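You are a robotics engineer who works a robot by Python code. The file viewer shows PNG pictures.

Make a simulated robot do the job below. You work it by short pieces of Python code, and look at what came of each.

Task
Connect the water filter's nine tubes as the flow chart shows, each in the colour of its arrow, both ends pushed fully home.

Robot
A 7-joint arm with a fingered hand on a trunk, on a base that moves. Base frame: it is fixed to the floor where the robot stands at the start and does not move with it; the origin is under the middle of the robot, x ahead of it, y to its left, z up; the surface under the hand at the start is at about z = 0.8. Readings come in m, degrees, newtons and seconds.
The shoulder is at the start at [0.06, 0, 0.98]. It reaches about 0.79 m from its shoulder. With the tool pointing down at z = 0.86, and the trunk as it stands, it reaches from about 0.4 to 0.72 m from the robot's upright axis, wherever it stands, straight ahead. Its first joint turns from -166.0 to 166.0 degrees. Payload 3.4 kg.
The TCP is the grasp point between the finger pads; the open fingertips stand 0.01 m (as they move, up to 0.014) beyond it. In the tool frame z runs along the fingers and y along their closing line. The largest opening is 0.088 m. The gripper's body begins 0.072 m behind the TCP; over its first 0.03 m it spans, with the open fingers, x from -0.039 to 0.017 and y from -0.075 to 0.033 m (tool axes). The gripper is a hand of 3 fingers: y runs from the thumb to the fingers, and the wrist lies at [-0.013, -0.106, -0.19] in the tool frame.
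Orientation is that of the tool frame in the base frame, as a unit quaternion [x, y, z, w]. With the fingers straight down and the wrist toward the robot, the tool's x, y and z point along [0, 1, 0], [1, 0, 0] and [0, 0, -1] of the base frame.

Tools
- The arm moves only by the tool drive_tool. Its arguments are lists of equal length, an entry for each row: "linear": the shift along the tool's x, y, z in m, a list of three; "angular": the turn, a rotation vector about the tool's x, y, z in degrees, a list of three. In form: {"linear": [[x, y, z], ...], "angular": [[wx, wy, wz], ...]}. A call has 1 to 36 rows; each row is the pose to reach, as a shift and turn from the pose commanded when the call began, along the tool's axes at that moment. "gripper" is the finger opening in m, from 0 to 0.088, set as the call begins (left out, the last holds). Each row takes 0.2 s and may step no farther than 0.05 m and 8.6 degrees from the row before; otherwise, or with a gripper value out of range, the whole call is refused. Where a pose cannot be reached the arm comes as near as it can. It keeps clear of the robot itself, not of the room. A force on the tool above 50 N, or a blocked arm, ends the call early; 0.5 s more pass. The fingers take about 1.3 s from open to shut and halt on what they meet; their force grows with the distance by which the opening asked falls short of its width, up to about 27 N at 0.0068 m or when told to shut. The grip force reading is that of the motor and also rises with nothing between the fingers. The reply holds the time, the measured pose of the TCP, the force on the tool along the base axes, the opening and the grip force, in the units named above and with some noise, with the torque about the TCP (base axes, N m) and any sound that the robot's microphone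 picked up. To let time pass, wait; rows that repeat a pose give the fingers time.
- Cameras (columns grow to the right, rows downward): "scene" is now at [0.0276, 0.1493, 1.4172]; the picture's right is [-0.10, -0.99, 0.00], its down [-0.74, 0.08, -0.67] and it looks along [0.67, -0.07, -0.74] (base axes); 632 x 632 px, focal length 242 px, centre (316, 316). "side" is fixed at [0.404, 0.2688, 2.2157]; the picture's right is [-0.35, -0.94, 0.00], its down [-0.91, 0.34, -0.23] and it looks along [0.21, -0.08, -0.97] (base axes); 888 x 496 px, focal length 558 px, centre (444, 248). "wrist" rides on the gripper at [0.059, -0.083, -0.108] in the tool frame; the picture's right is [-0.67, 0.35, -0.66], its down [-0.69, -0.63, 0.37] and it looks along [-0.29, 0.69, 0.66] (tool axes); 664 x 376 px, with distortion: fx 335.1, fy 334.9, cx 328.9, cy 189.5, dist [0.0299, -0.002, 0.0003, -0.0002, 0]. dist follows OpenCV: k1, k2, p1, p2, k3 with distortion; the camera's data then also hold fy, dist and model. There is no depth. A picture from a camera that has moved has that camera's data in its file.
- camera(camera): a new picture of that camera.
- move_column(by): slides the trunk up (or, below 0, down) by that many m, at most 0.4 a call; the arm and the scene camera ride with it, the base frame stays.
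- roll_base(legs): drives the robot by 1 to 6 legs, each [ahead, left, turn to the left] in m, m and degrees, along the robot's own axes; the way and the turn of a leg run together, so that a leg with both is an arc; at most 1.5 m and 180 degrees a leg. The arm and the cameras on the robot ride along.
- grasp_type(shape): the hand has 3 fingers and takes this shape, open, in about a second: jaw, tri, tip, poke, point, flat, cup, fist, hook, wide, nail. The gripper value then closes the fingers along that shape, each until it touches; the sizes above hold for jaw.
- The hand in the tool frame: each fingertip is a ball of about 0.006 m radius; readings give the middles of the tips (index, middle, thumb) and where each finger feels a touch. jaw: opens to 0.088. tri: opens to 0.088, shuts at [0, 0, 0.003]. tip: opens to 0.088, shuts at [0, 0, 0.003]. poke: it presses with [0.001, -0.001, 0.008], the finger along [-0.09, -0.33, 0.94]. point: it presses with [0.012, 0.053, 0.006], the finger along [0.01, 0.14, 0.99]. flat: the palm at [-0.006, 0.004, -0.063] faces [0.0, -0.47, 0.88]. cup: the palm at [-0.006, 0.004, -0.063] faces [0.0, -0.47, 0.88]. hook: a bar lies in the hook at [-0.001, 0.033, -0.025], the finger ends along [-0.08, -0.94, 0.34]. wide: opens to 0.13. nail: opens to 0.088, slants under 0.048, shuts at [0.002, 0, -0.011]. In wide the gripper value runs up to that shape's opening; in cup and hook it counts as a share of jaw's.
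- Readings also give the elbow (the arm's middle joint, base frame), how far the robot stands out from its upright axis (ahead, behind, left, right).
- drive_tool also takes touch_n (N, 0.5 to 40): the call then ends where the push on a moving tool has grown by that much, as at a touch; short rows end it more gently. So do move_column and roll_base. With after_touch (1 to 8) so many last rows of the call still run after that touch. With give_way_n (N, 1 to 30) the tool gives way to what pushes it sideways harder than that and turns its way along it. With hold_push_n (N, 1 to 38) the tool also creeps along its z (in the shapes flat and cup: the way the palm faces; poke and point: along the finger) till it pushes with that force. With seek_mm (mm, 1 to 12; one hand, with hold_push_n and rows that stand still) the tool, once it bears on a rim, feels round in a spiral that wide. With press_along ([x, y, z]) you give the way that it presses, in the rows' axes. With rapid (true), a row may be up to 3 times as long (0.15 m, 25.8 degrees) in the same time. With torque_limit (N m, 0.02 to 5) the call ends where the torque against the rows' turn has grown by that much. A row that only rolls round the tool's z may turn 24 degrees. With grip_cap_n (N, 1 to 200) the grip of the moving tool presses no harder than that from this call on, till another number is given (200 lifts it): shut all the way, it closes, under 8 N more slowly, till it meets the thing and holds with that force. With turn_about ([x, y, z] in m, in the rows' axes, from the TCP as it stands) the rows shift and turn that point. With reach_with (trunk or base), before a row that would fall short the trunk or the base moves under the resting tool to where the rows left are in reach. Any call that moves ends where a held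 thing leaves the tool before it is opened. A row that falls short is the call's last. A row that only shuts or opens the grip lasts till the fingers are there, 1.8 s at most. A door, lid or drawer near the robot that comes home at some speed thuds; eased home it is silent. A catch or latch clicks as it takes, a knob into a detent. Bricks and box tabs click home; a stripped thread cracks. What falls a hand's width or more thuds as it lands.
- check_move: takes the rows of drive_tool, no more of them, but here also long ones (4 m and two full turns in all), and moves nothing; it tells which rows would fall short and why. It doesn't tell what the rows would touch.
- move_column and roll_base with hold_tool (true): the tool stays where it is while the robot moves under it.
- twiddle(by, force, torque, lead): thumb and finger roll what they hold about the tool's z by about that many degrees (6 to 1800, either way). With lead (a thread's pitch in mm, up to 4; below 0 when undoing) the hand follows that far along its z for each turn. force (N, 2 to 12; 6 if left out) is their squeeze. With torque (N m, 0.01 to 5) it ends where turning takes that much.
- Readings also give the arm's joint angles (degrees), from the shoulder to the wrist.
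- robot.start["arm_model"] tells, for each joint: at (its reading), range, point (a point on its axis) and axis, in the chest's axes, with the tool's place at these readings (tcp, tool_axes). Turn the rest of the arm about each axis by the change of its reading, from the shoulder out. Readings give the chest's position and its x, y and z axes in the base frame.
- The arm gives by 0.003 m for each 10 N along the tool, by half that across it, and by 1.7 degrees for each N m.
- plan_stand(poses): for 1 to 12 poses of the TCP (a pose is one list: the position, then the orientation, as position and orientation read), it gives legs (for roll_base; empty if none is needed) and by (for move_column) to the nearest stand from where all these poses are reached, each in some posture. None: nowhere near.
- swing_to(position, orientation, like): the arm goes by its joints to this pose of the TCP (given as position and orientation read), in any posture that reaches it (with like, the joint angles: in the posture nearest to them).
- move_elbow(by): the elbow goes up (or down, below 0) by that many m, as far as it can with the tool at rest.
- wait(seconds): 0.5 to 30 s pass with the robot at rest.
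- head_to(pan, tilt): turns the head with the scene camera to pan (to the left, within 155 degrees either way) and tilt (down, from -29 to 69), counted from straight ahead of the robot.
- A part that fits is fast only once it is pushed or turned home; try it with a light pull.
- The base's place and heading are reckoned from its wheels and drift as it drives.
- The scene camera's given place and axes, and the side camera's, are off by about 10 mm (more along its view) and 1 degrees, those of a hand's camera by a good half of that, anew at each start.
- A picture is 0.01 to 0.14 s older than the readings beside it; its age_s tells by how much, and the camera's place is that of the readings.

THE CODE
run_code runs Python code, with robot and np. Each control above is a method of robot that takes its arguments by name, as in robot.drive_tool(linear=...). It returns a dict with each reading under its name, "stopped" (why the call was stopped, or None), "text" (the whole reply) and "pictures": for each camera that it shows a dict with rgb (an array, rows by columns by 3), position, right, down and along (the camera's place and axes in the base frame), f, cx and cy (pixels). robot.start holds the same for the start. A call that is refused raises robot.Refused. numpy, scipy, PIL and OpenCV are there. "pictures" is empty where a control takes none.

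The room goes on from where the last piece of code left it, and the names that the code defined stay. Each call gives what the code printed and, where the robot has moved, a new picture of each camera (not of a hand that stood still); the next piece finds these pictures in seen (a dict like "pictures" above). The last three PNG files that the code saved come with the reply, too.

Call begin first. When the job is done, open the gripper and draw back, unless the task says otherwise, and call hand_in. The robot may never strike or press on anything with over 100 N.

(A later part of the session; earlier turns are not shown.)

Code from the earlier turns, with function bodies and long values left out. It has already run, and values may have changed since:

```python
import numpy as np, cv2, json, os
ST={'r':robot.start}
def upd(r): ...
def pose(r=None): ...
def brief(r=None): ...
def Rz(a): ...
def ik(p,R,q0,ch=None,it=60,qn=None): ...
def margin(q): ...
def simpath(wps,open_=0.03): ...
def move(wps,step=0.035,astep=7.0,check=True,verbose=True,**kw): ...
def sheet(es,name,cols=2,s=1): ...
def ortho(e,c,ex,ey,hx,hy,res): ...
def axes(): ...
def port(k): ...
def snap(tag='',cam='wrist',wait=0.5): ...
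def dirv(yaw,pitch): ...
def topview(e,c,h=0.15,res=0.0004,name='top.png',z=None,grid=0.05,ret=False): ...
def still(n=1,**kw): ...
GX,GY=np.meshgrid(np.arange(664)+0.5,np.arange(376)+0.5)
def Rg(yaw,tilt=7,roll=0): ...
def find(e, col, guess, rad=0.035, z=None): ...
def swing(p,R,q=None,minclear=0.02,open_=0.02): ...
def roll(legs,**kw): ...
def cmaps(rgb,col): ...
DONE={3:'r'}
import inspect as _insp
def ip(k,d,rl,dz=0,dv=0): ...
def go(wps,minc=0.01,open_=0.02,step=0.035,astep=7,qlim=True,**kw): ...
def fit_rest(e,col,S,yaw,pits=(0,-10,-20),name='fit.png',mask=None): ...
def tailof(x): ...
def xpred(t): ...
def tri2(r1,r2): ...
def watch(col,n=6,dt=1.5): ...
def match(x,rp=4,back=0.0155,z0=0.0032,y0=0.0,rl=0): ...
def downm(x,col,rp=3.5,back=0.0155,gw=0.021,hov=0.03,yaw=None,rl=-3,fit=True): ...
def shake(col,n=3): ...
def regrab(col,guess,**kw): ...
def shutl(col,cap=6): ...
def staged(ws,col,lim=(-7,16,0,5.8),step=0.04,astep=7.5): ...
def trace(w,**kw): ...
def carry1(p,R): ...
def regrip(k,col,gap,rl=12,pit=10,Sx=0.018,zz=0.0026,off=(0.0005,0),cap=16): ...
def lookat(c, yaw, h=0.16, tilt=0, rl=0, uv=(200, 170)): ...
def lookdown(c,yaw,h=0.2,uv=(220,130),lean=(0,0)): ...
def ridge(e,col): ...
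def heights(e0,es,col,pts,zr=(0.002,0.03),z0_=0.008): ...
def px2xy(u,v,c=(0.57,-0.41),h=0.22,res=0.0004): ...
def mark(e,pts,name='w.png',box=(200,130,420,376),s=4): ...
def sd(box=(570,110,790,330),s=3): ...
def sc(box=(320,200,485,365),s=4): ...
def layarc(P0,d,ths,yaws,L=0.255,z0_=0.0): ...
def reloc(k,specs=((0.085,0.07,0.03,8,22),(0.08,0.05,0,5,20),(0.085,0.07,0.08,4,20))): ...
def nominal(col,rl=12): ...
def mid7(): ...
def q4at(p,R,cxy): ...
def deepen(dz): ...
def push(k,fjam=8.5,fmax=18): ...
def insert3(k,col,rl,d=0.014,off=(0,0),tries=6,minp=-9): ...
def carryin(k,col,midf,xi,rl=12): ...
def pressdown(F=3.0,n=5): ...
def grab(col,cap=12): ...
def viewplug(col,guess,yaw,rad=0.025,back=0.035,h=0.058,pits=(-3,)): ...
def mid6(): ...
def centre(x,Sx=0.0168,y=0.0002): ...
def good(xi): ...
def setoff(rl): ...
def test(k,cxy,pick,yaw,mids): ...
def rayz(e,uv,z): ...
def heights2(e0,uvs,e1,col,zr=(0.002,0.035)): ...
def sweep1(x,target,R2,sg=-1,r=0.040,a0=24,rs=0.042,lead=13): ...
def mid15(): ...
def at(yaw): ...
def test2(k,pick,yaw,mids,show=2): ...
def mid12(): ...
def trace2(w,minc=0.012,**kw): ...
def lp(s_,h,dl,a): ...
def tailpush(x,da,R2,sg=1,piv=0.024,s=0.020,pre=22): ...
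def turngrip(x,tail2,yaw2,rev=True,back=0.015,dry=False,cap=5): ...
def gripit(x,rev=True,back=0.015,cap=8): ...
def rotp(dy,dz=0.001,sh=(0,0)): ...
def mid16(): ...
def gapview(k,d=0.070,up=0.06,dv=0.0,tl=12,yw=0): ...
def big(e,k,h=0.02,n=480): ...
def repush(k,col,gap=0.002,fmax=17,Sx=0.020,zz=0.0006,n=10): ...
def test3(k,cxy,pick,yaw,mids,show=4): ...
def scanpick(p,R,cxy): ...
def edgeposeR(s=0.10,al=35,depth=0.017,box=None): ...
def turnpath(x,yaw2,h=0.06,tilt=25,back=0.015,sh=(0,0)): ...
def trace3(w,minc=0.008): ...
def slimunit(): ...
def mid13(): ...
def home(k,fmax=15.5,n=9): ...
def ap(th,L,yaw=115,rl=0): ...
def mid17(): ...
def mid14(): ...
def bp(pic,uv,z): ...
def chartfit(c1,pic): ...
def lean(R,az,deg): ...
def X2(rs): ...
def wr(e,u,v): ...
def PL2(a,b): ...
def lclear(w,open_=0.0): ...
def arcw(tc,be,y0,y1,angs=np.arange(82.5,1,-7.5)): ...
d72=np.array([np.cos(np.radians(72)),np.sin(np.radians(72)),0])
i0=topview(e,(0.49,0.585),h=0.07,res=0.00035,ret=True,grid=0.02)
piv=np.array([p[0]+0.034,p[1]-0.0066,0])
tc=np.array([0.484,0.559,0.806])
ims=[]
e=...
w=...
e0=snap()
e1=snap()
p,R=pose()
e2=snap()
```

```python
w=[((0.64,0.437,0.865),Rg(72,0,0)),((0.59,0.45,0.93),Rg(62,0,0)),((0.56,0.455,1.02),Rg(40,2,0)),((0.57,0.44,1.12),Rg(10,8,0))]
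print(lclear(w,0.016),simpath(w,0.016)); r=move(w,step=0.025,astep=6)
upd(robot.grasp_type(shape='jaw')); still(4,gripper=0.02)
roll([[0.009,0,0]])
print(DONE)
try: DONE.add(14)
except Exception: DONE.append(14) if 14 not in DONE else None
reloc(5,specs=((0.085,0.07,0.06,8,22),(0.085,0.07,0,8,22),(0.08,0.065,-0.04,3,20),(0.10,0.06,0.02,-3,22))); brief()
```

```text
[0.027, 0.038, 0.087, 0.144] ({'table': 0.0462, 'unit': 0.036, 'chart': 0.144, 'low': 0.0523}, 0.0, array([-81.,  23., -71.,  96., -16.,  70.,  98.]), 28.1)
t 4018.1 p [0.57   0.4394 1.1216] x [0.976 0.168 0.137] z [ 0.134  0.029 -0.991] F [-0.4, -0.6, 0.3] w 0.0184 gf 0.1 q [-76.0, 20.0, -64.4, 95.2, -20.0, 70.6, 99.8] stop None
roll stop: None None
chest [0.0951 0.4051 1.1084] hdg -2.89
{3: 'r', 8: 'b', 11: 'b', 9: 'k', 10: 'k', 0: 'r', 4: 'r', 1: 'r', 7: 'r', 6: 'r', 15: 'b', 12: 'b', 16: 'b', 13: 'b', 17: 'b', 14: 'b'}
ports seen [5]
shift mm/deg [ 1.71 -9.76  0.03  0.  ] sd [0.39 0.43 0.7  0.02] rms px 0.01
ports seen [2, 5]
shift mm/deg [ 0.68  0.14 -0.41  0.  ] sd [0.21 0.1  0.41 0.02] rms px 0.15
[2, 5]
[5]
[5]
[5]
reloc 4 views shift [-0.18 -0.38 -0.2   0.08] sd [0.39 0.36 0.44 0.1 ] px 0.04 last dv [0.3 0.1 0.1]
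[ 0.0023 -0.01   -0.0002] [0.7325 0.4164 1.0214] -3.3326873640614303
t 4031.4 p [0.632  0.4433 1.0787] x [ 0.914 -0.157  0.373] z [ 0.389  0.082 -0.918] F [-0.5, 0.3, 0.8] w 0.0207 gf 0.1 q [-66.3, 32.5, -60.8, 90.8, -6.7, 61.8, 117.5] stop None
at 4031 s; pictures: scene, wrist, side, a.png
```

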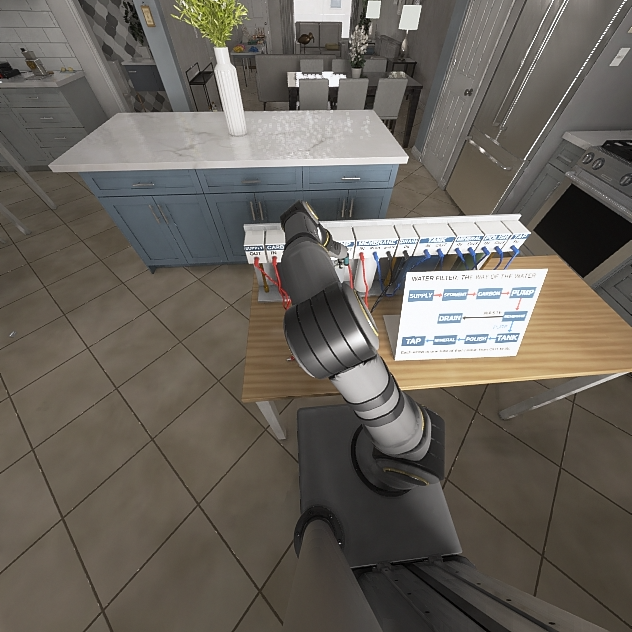

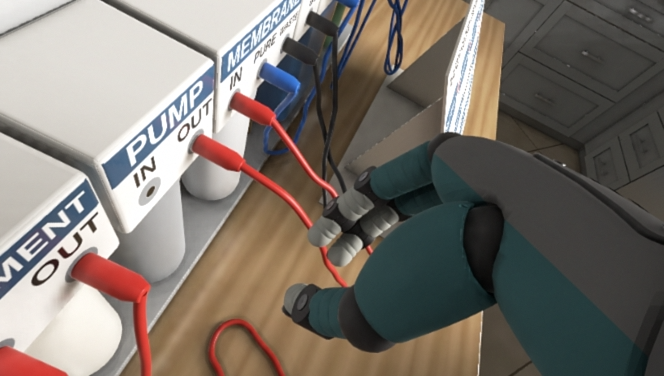

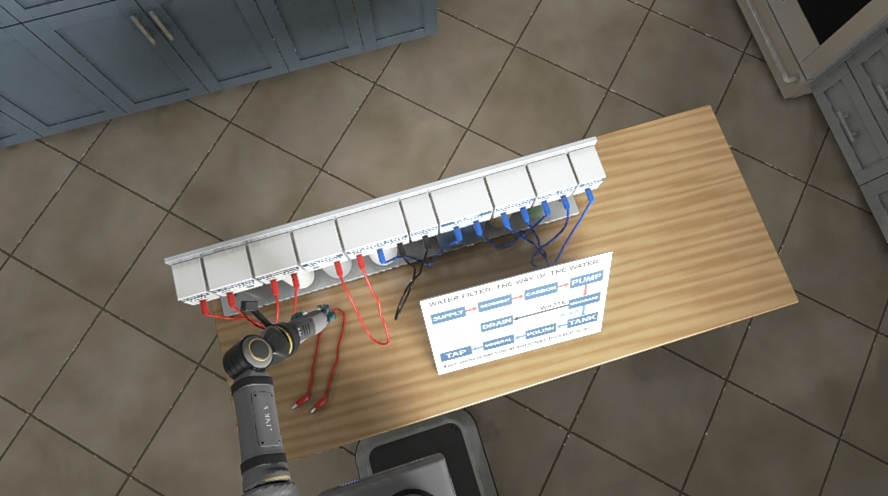

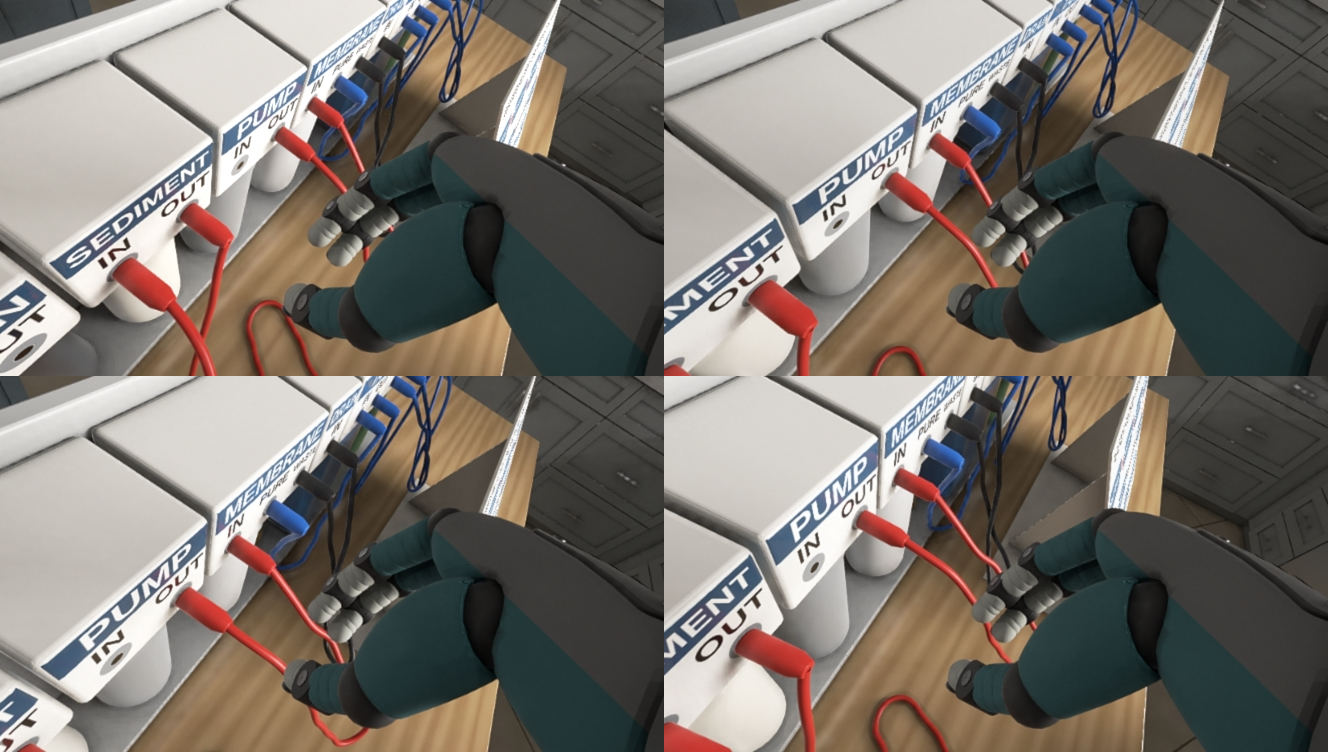

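```python
p=np.array([0.58,0.40,1.16]);R=Rg(-3,8,4); go([(p,R)],qlim=False)
swing(p,R,q=ik(p,R,[5,15,10,80,-40,88,105])[0])
GV={}
def gv(ks,**kw):
    ims=[]
    for k in ks:
        try:
            e=gapview(k,**{**dict(d=0.062,up=0.05,dv=0.03,tl=7),**kw}); GV[k]=e; im=big(e,k).copy(); cv2.putText(im,str(k),(10,30),0,1,(255,255,0),2); ims.append(im); print(k,ST['r']['joint angles'])
        except Exception as ex: print(k,'ERR',str(ex)[:300])
    if ims: sheet(ims,'a.png',3)
gv((6,7,8,9,10))
```

```text
t 4035.9 p [0.5801 0.3999 1.1604] x [ 0.988 -0.065  0.137] z [ 0.142  0.066 -0.988] F [-0.3, 0.0, 0.1] w 0.0207 gf 0.1 q [-8.1, 12.5, 9.5, 84.3, -35.4, 88.0, 113.2] stop None
cam to face 0.0166
6 [-4.8, 35.7, 12.7, 67.0, -37.9, 82.5, 115.1]
cam to face 0.0134
7 [0.4, 34.1, 11.3, 68.8, -36.6, 79.3, 109.6]
cam to face 0.0154
8 [5.2, 32.5, 9.6, 71.3, -35.8, 75.2, 105.3]
cam to face 0.0168
9 [9.3, 32.4, 8.2, 71.1, -35.0, 72.6, 100.3]
cam to face 0.0142
10 [15.4, 34.9, 6.6, 67.8, -33.1, 69.2, 92.5]
at 4045 s; pictures: scene, wrist, side, a.png
```

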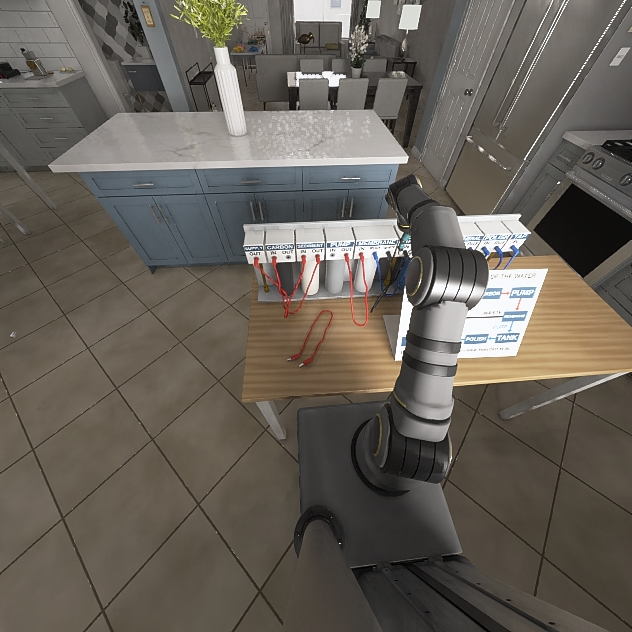

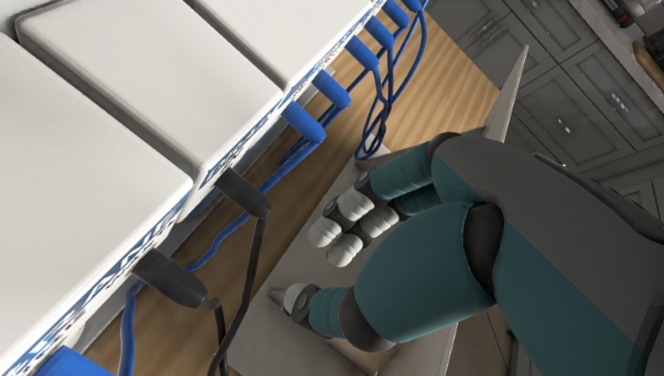

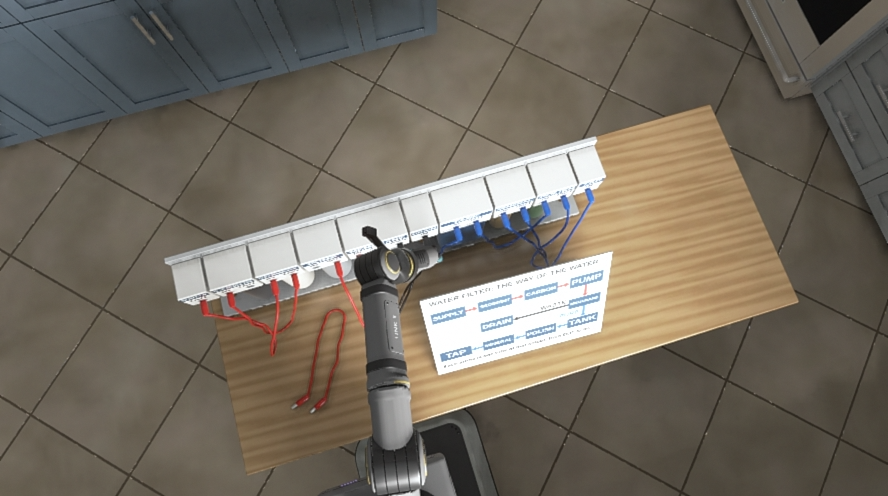

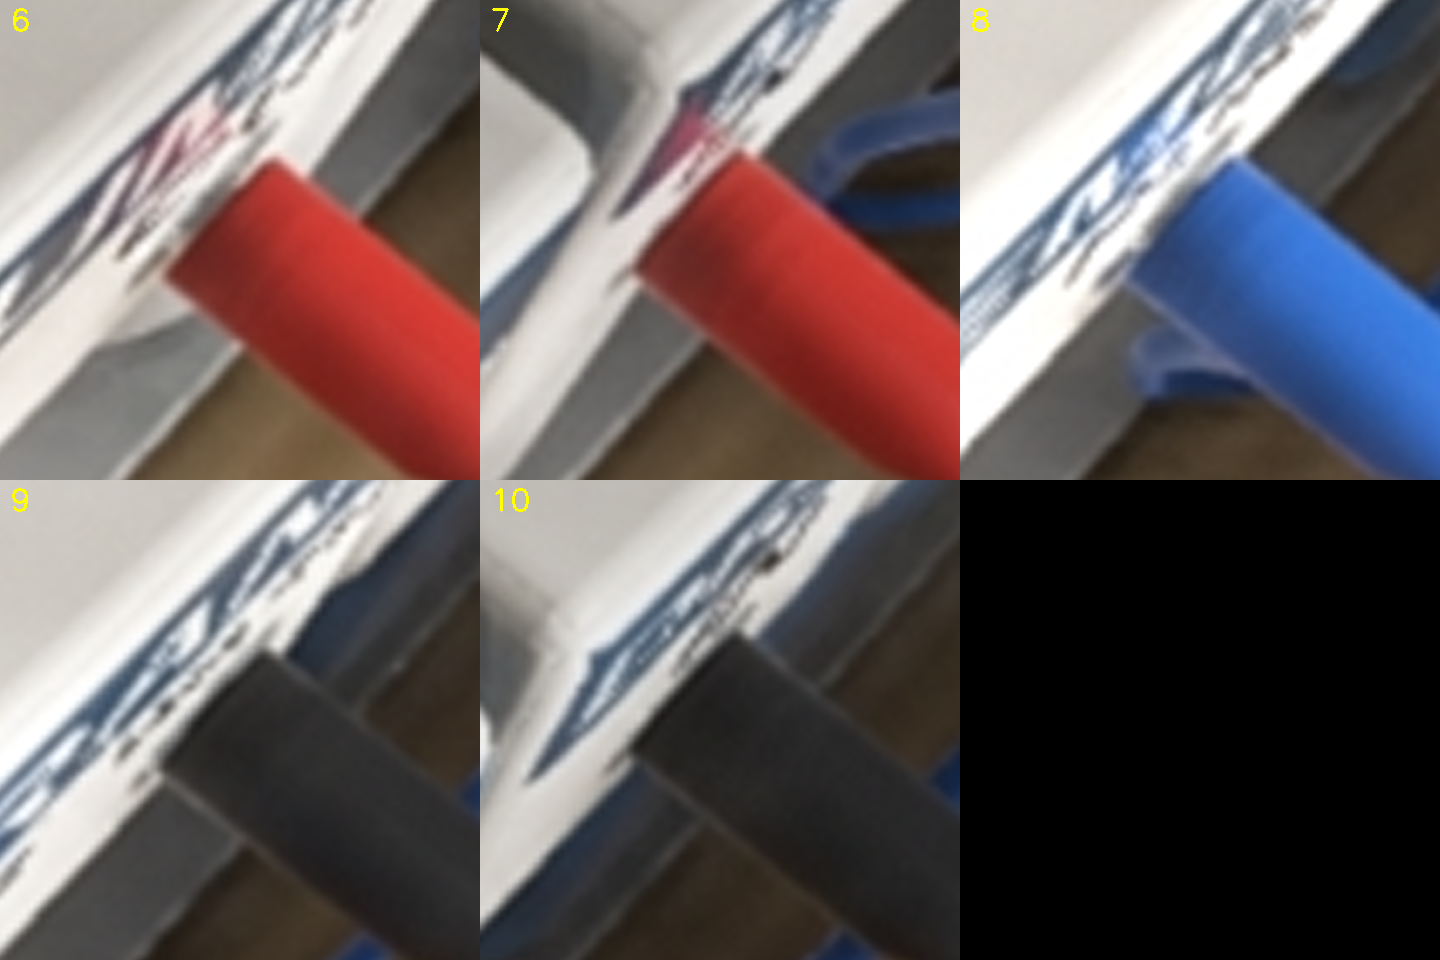

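```python
def rect(e,k,res=0.00007):
    N,V,Z=axes();im=ortho(e,port(k)-N*0.001,-V,-N,0.015,0.008,res).copy();cv2.putText(im,str(k),(5,25),0,0.9,(255,255,0),2)
    for m in range(-6,7): 
        v=int(im.shape[0]/2+(m-1)*0.001/res);cv2.line(im,(0,v),(14 if m else 30,v),(0,255,0),1);cv2.line(im,(im.shape[1]-(14 if m else 30),v),(im.shape[1],v),(0,255,0),1)
    return im
G2={}
for k in (10,9,8,7,6):
    G2[k]=gapview(k,d=0.056,up=0.042,dv=0.045,tl=7)
ims=[]
for k in (6,7,8,9,10): ims+=[rect(GV[k],k),rect(G2[k],k)]
sheet(ims,'a.png',2)
```

```text
cam to face 0.0104
cam to face 0.0102
cam to face 0.0099
cam to face 0.01
cam to face 0.0126
at 4052 s; pictures: scene, wrist, side, a.png
```

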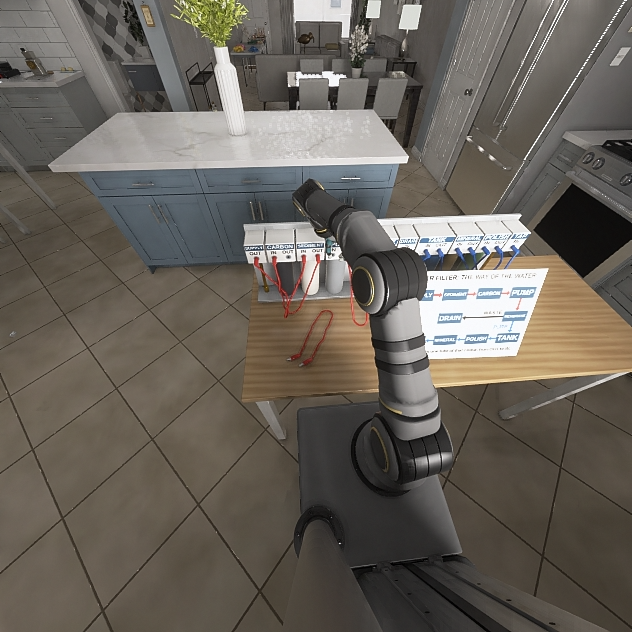

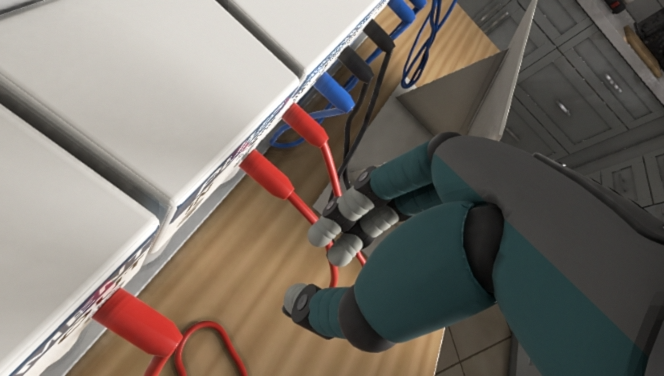

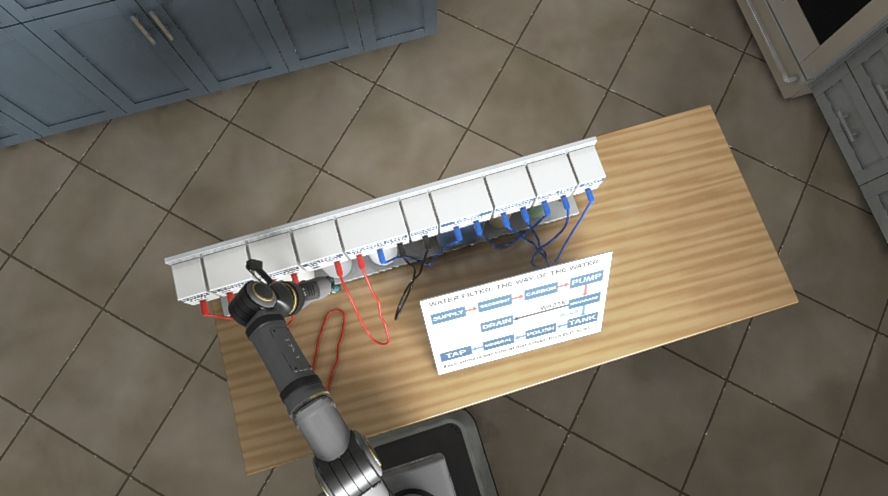

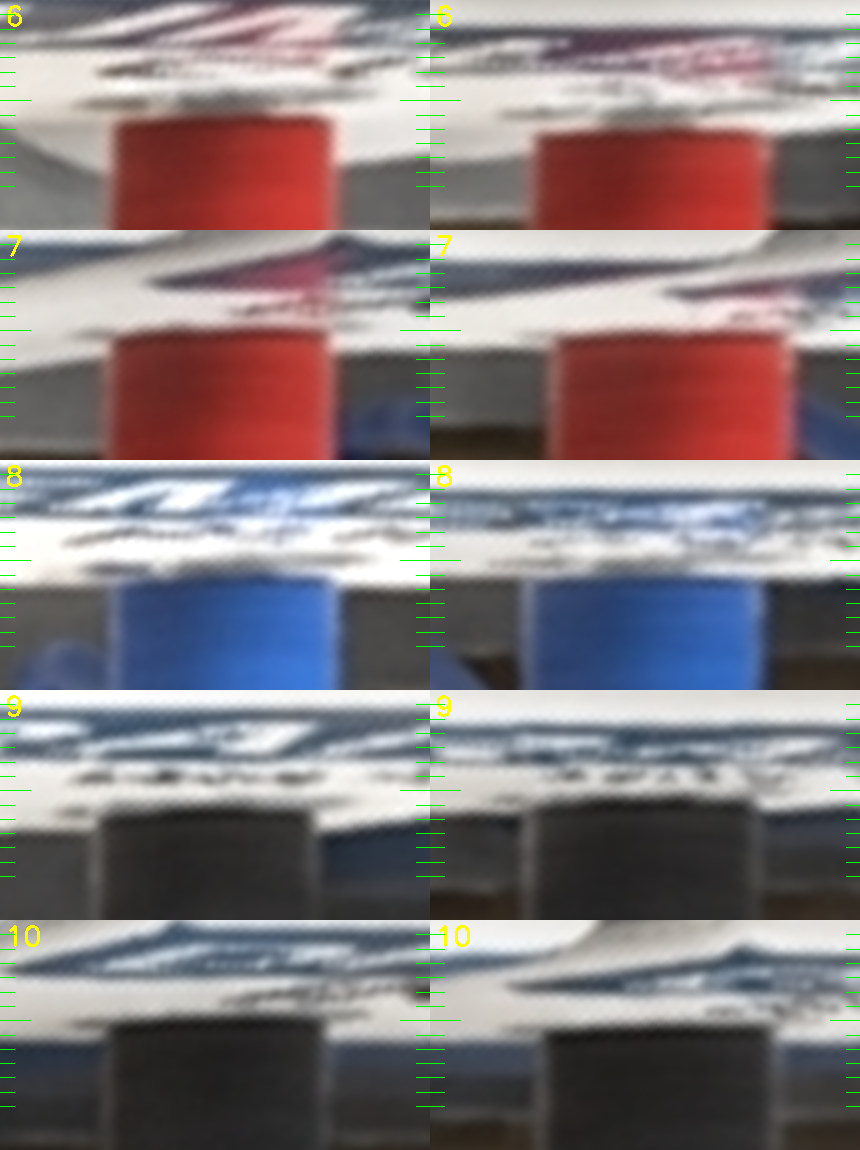

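```python
print([round(float(np.linalg.norm(port(k+1)-port(k))),4) for k in range(17)])
ims=[]
for k in (4,3):
    try: GV[k]=gapview(k,d=0.062,up=0.05,dv=0.02,tl=10); ims.append(rect(GV[k],k)); print(ST['r']['joint angles'])
    except Exception as ex: print(k,ex)
if ims: sheet(ims,'a.png',2)
```

```text
[0.0577, 0.0458, 0.0499, 0.0459, 0.05, 0.046, 0.05, 0.046, 0.046, 0.0573, 0.0718, 0.0459, 0.0638, 0.0459, 0.05, 0.046, 0.0577]
cam to face 0.0163
[-16.3, 42.5, 11.1, 55.4, -37.1, 89.1, 122.2]
cam to face 0.0242
[-20.4, 46.8, 14.1, 49.7, -39.5, 93.1, 126.5]
at 4055 s; pictures: scene, wrist, side, a.png
```

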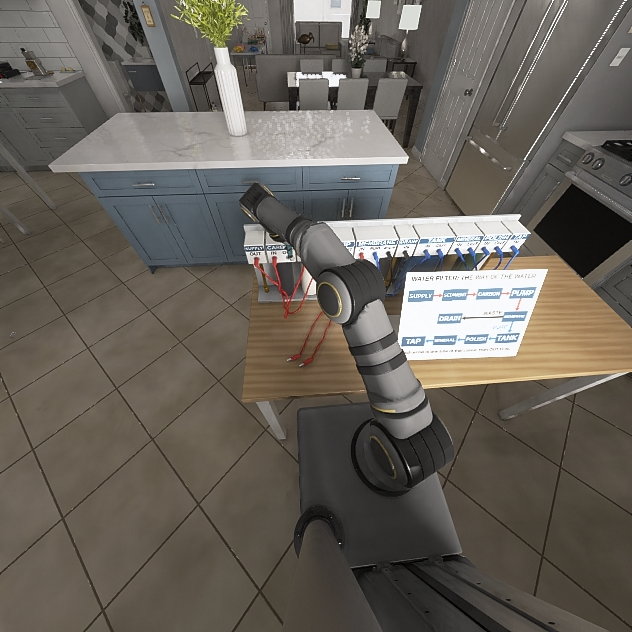

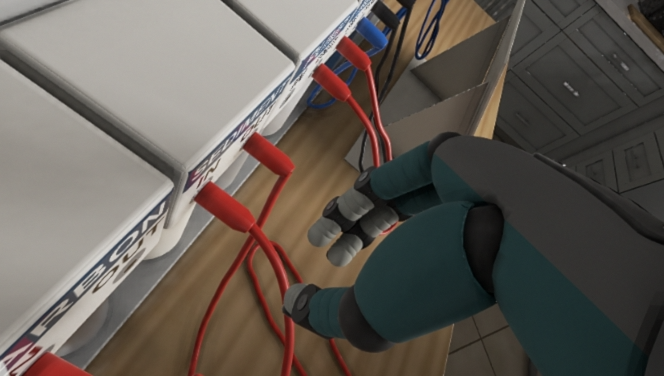

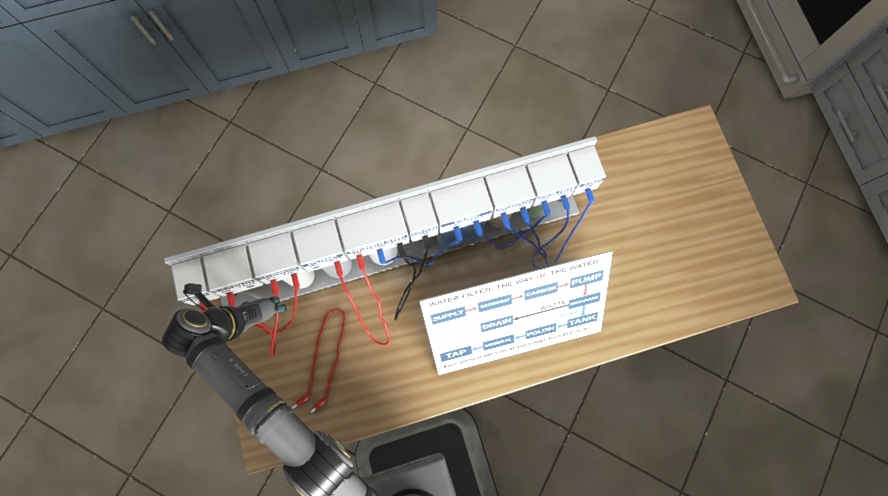

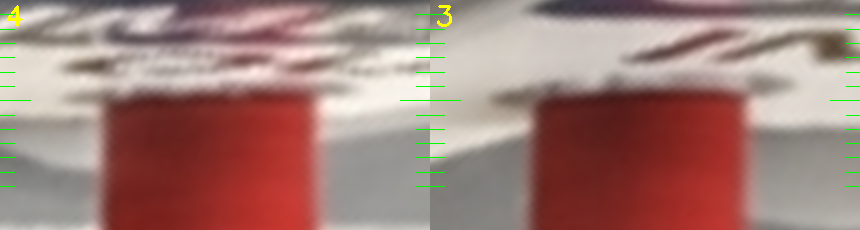

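```python
nominal('red'); go([ip(5,0.03,12,0.06)],minc=0.004,qlim=False)
repush(6,'red',gap=0.0016)
e=gapview(6,d=0.062,up=0.05,dv=0.03,tl=7); sheet([rect(GV[6],6),rect(e,6)],'a.png',2)
```

```text
F [-1.1 -0.   0.2] [[0.0059, 0.0072, 0.0021], [-0.0073, 0.0071, 0.0029], [0.0008, -0.0072, 0.002]] 0.0097
gf 15.7
 tip [13.6 -0.5  1.7] F [-3.4 -1.6 -0.4] gf 15.7 heard None tx [5.1, -7.9, -0.3] 
 tip [13.7 -0.5  1.7] F [-3.8 -0.7 -0.4] gf 15.9 heard None tx [5.8, -8.0, -0.2] 
 tip [14.7 -0.9  2.4] F [-7.  -0.5 -0. ] gf 15.6 heard None tx [3.7, -7.4, 0.3] 
 tip [15.2 -1.   2.4] F [-8.3  0.4  0. ] gf 15.9 heard None tx [3.4, -8.2, -0.4] 
 tip [15.6 -1.6  2.5] F [-9.3 -0.3 -0.1] gf 16.1 heard None tx [3.2, -8.4, -0.7] 
 tip [16.1 -0.8  2.1] F [-10.7  -0.9   0. ] gf 15.9 heard None tx [3.2, -8.5, -0.4] 
 tip [17.3 -0.8  2.7] F [-12.3  -0.1   0.1] gf 16.1 heard None tx [2.6, -8.6, -1.4] 
 tip [17.8 -0.8  2.8] F [-12.7  -0.6  -0.2] gf 16.6 heard None tx [3.0, -9.0, -2.1] 
 tip [18.6 -2.1  3.3] F [-14.9  -0.6   0.1] gf 16.1 heard None tx [3.1, -9.1, -2.7] 
 tip [18.9 -2.2  3.5] F [-16.    1.1   0.5] gf 16.0 heard None tx [4.0, -8.8, -3.2] 
 tip [18.2 -1.   3.7] F [-12.1   0.6  -0.2] gf 15.7 heard None tx [4.5, -9.2, -1.1] 
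cam to face 0.0197
at 4077 s; pictures: scene, wrist, side, a.png
```

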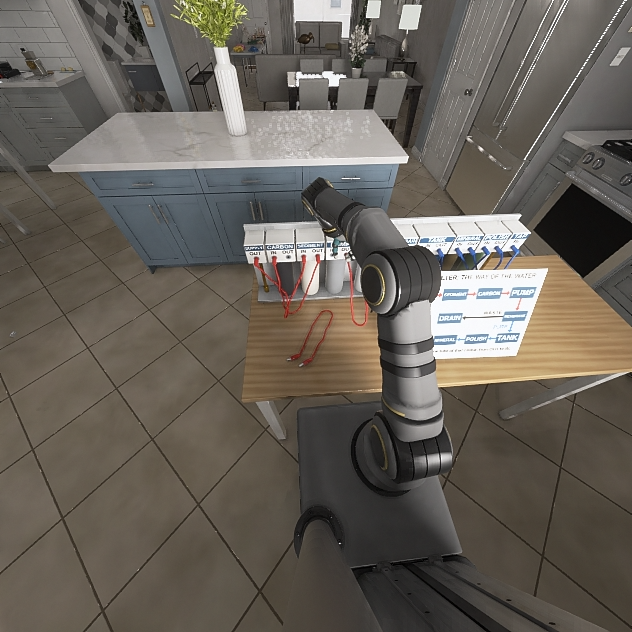

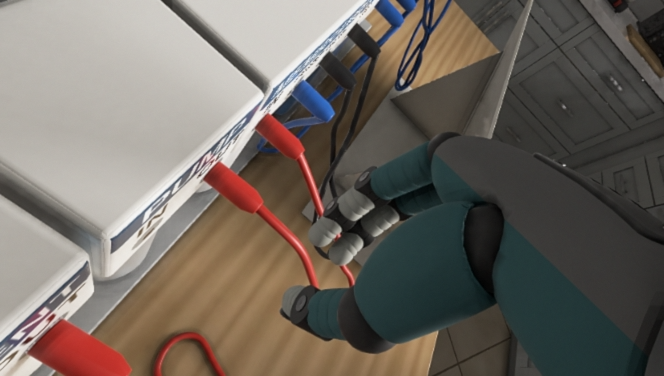

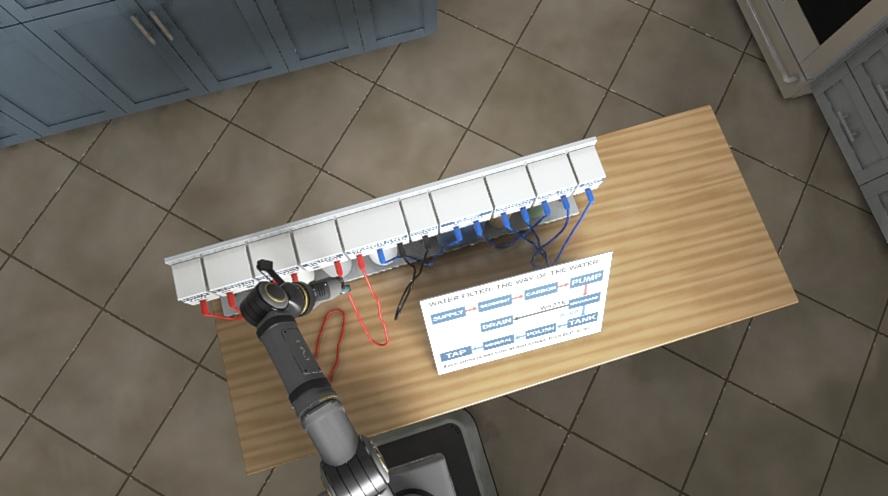

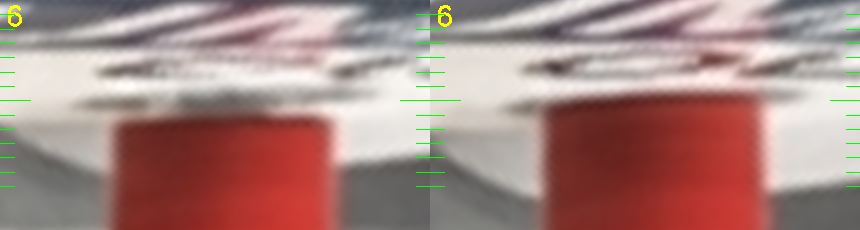

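```python
nominal('blue'); go([ip(8,0.03,12,0.06)],minc=0.004,qlim=False)
repush(8,'blue',gap=0.001)
e=gapview(8,d=0.062,up=0.05,dv=0.03,tl=7); e2=gapview(7,d=0.062,up=0.045,dv=0.0,tl=7); sheet([rect(GV[8],8),rect(e,8),rect(GV[7],7),rect(e2,7),rect(e2,6),rect(e,7)],'a.png',2)
```

```text
F [-1.1 -1.2 -0.1] [[0.0041, 0.0082, 0.0032], [-0.0073, 0.0073, 0.0032], [0.0001, -0.0064, 0.0026]] 0.0085
gf 16.1
 tip [14.5  1.5  2.4] F [-2.1 -1.   0.7] gf 15.9 heard None tx [4.6, -7.2, -0.8] 
 tip [15.4  0.3  1.9] F [-4.2 -0.   0.1] gf 16.5 heard None tx [4.2, -6.9, 0.3] 
 tip [15.6  0.2  2.1] F [-5.  -0.8  0. ] gf 16.0 heard None tx [4.3, -7.6, -1.6] 
 tip [16.5 -0.   2.8] F [-7.5 -0.6 -0.2] gf 16.1 heard None tx [3.1, -7.8, -0.9] 
 tip [16.6  0.5  2.8] F [-9.1 -1.5 -0.4] gf 16.3 heard None tx [2.8, -8.5, -2.0] 
 tip [17.1  0.1  2.6] F [-9.7 -1.  -0.4] gf 16.6 heard None tx [3.2, -9.1, -2.2] 
 tip [17.8 -0.1  2.9] F [-10.   -0.5   0.4] gf 16.0 heard None tx [2.6, -9.6, -2.6] 
 tip [18.1 -1.6  2.8] F [-12.1   0.2   0. ] gf 16.0 heard None tx [3.1, -8.9, -3.6] 
 tip [18.4 -1.7  2.8] F [-12.5   0.5   0.1] gf 15.9 heard None tx [2.6, -9.5, -2.8] 
 tip [20.7 -0.7  2.6] F [-14.1   0.7  -0.2] gf 15.9 heard None tx [3.7, -8.9, -4.2] 
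 tip [20.5 -0.7  2.7] F [-12.4   1.2  -0.3] gf 16.2 heard None tx [2.1, -9.3, -2.9] 
cam to face 0.0142
cam to face 0.015
at 4101 s; pictures: scene, wrist, side, a.png
```

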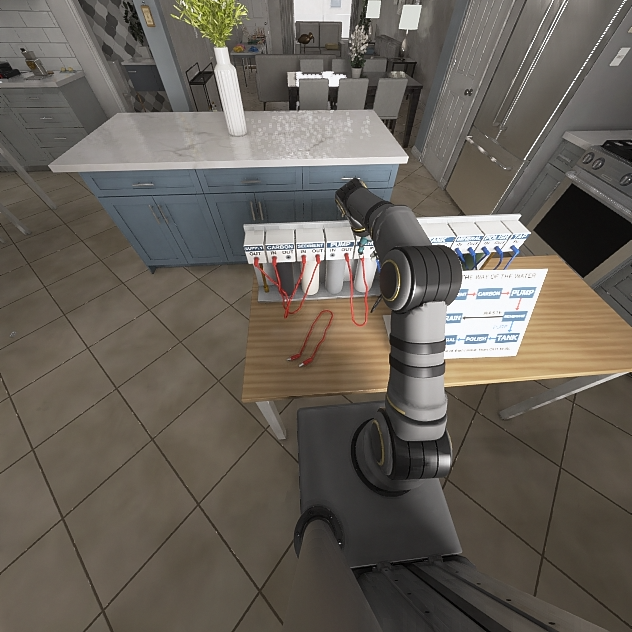

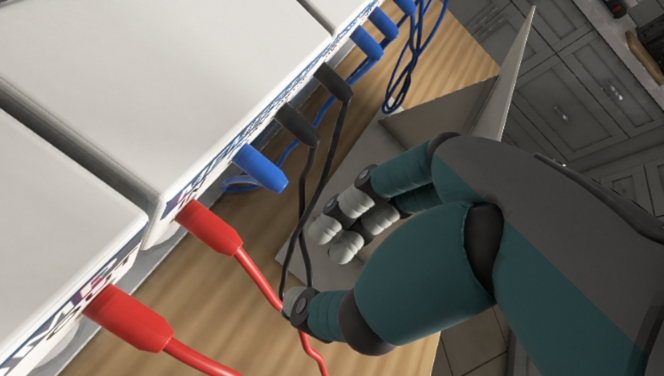

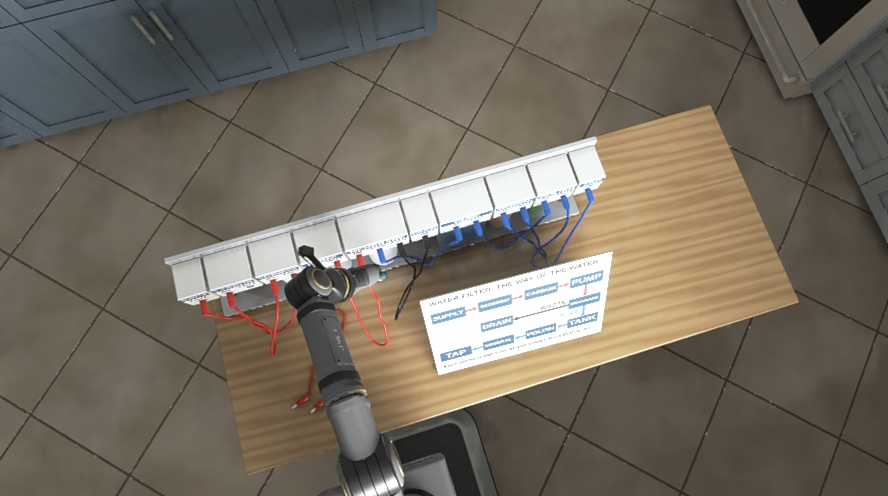

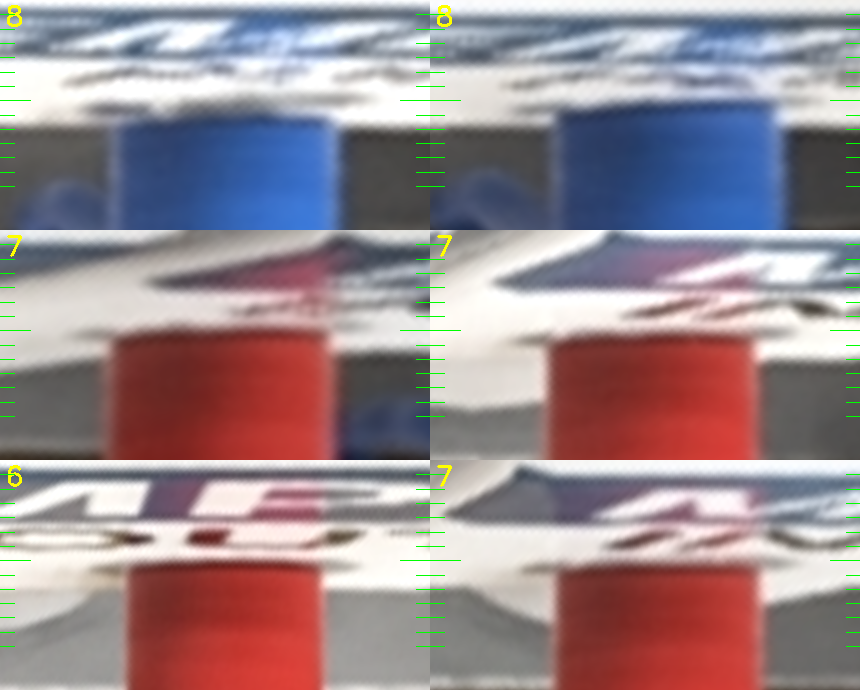

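```python
nominal('red')
def mid5(): return [((0.505,0.565,0.86),Rg(72,4,0)),((0.545,0.50,0.96),Rg(46,4,0)),((0.60,0.445,1.04),Rg(16,4,6)),ip(5,0.04,12,0.012,0.0)]
print(lclear(mid5(),0.01))
go([ip(5,0.04,12,0.05)],minc=0.004,qlim=False)
trace3(mid5()[::-1])
e=snap(); topview(e,(0.50,0.56),h=0.08,res=0.00025,name='a.png',grid=0.02)
```

```text
[0.079, 0.091, 0.076, 0.04]
[0.66  0.42  1.038] [-5.6, 36.5, 10.9, 70.4, -32.3, 78.7, 115.8] {'table': 0.2287, 'unit': 0.0579, 'chart': 0.1408, 'low': 0.0818} t 4102.6
[0.6   0.445 1.04 ] [-6.3, 19.7, 16.1, 96.9, -39.8, 67.9, 111.1] {'table': 0.2308, 'unit': 0.113, 'chart': 0.1548, 'low': 0.1393} t 4104.1
[0.545 0.5   0.96 ] [-13.2, 14.4, 18.0, 123.0, -61.1, 44.1, 118.6] {'table': 0.1562, 'unit': 0.1515, 'chart': 0.2122, 'low': 0.1656} t 4106.4
[0.505 0.565 0.86 ] [-22.8, 28.3, 15.3, 131.2, -102.8, 33.0, 147.5] {'table': 0.0541, 'unit': 0.1881, 'chart': 0.2717, 'low': 0.2018} t 4108.0
at 4109 s; pictures: scene, wrist, side, a.png
```

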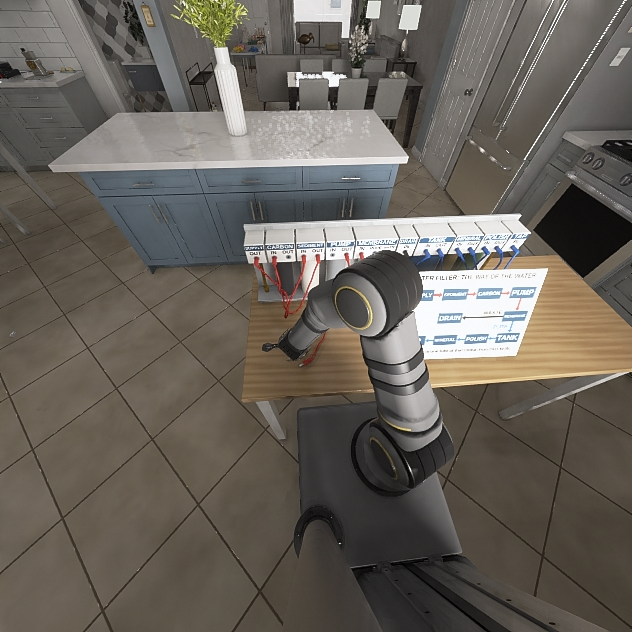

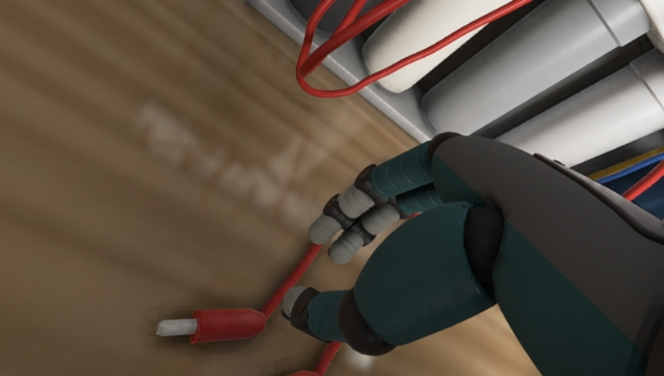

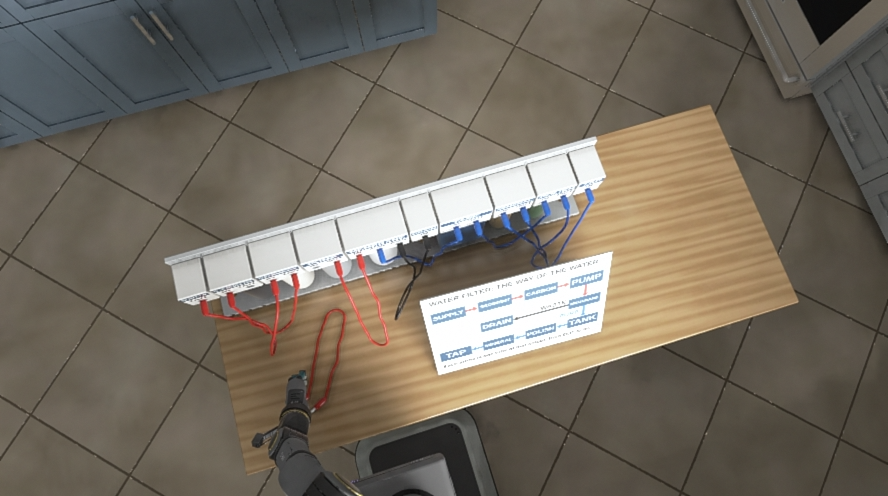

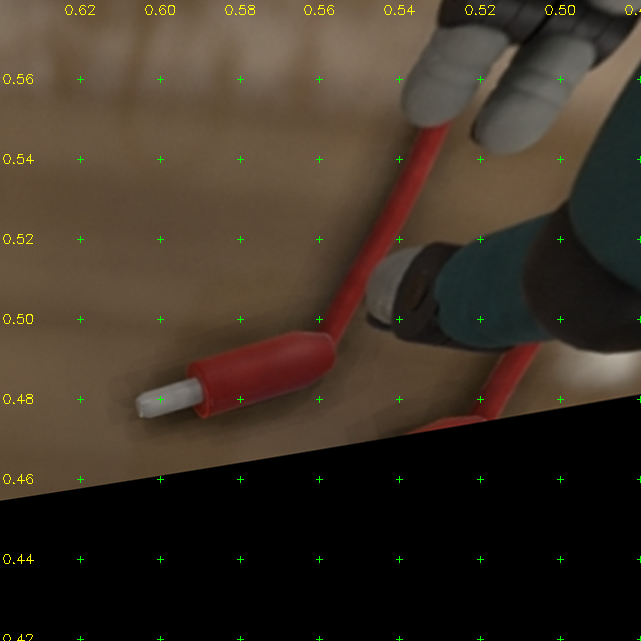

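```python
b=find(e,'red',np.array([0.482,0.590]),rad=0.012); x=fit_rest(e,'red',b[1:3],b[3],pits=(-3,),mask=GX<352); print(x,tailof(x))
turngrip(x,np.array([0.500,0.560]),75,rev=False,back=0.0135,dry=True)
turngrip(x,np.array([0.500,0.560]),75,rev=True,back=0.0135,dry=True)
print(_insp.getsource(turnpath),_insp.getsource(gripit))
```

```text
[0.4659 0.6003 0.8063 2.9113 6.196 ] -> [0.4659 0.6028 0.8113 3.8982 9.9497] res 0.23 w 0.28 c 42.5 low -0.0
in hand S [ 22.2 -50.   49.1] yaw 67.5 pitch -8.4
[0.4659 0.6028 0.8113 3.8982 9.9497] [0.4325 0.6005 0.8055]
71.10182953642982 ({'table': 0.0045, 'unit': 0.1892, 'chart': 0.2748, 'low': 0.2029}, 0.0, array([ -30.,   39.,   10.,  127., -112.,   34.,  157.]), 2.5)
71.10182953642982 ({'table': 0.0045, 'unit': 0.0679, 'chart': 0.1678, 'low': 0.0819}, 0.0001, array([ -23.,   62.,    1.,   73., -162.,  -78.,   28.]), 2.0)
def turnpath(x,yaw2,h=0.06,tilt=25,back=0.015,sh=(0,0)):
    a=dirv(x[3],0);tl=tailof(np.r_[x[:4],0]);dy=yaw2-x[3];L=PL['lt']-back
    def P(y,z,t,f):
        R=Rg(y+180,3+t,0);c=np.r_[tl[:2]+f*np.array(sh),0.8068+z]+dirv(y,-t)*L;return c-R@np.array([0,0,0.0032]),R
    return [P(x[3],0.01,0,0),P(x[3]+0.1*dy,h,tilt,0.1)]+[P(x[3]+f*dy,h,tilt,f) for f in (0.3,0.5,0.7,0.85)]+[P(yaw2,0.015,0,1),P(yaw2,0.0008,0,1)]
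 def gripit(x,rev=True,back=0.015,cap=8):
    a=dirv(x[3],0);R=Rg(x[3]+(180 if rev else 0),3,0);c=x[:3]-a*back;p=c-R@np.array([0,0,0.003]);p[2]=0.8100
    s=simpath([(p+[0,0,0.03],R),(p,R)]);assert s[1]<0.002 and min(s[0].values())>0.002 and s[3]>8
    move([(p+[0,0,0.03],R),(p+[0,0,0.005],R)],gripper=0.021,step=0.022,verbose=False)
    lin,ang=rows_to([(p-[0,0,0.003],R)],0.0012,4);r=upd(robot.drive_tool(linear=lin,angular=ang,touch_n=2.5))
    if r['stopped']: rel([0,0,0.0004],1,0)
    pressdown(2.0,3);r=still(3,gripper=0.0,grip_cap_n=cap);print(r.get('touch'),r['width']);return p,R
at 4109 s; pictures: fit.png
```

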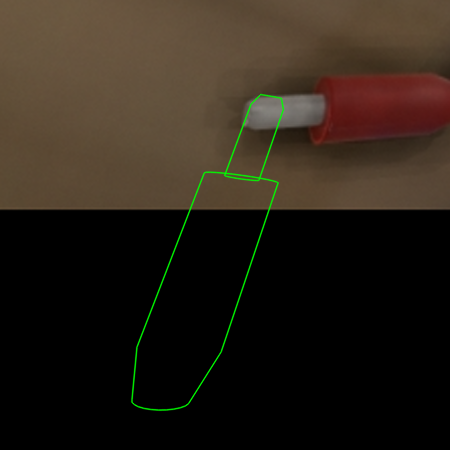

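```python
x=fit_rest(e,'red',np.array([0.4823,0.590]),107,pits=(-3,),mask=GX<352); print(x,tailof(x))
turngrip(x,np.array([0.500,0.560]),75,rev=False,back=0.0135,dry=True)
turngrip(x,np.array([0.500,0.560]),75,rev=True,back=0.0135,dry=True)
for yw,rv in ((107,0),(75,0),(107,180),(75,180)):
    p=np.r_[tailof(x)[:2]+0.02*dirv(yw,0)[:2],0.81];R=Rg(yw+rv,3,0);print(yw,rv)
    sols=[]
    for q0 in ([-20,40,15,130,-100,33,147],[-60,40,-30,130,30,-25,30],[-80,45,-40,135,0,-22,60],[-40,60,0,90,0,90,-160],[-40,60,0,90,20,90,160],[10,50,50,130,-140,60,150]):
        q,er=ik(p,R,q0,it=60)
        if er<1e-3: print('   ',q.round(0),round(margin(q)))
```

```text
[  0.4816   0.5943   0.806  126.7092  67.5953] -> [  0.4772   0.5992   0.8271 130.0441  63.5626] res 0.37 w 0.60 c 43.9 low -0.1
in hand S [ 23.4 -38.1  33.4] yaw -51.8 pitch -61.3
[  0.4772   0.5992   0.8271 130.0441  63.5626] [0.4869 0.5876 0.7967]
-55.04411039763741 ({'table': 0.0045, 'unit': 0.1892, 'chart': 0.1901, 'low': 0.2029}, 0.0001, array([   7.,   54.,   46.,  127., -119.,   57.,  142.]), 2.0)
-55.04411039763741 ({'table': 0.0045, 'unit': 0.0679, 'chart': 0.2462, 'low': 0.0819}, 0.0353, array([-67.,  95., -78.,  83.,  90., 113., 170.]), 2.0)
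107 0
    [ -16.   39.   20.  132. -151.   31.  158.] 13
    [-57.  38. -20. 132.   1. -25.  25.] 15
    [-75.  45. -37. 132. -16. -26.  53.] 15
    [ -27.   37.    9.  132. -157.   28.  169.] 3
    [  10.   50.   44.  132. -142.   41.  132.] 15
75 0
    [ -28.   41.   18.  125. -107.   40.  154.] 18
    [-88.  52. -43. 125.  58.  -3.  17.] 22
    [-90.  53. -45. 125.  14.  -2.  63.] 22
    [ -87.   51.  -42.  125. -115.    4. -170.] 2
    [ -77.   45.  -31.  125. -101.   12.  170.] 2
    [   3.   57.   49.  125. -117.   62.  142.] 22
107 180
    [-63.  76. -49.  72.  49.  94. 170.] 2
    [-17.  67.  28.  72. 162. -83.  27.] 2
    [-69.  83. -61.  72.  60. 100. 166.] 6
    [ -33.   63.    2.   72.    5.   82. -167.] 5
    [-63.  76. -49.  72.  49.  94. 170.] 2
    [-63.  76. -49.  72.  49.  94. 170.] 2
75 180
    [ -1.  72.  42.  74. 162. -76.  52.] 2
    [ -52.   70.  -39.   74. -126.  -89.   13.] 26
    [ -27.   62.   -0.   74.   21.   77. -151.] 21
    [ -25.   62.    3.   74. -162.  -76.   31.] 2
at 4109 s; pictures: fit.png
```

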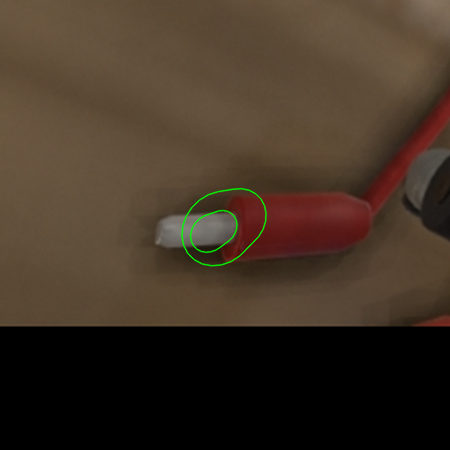

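```python
mb,mw=cmaps(e['pic']['rgb'],'red')
sheet([e['pic']['rgb'],np.dstack([(mb*255).clip(0,255),(mw*255).clip(0,255),(mw*255).clip(0,255)]).astype('u1')],'a.png',2)
```

```text
at 4109 s; pictures: a.png
```

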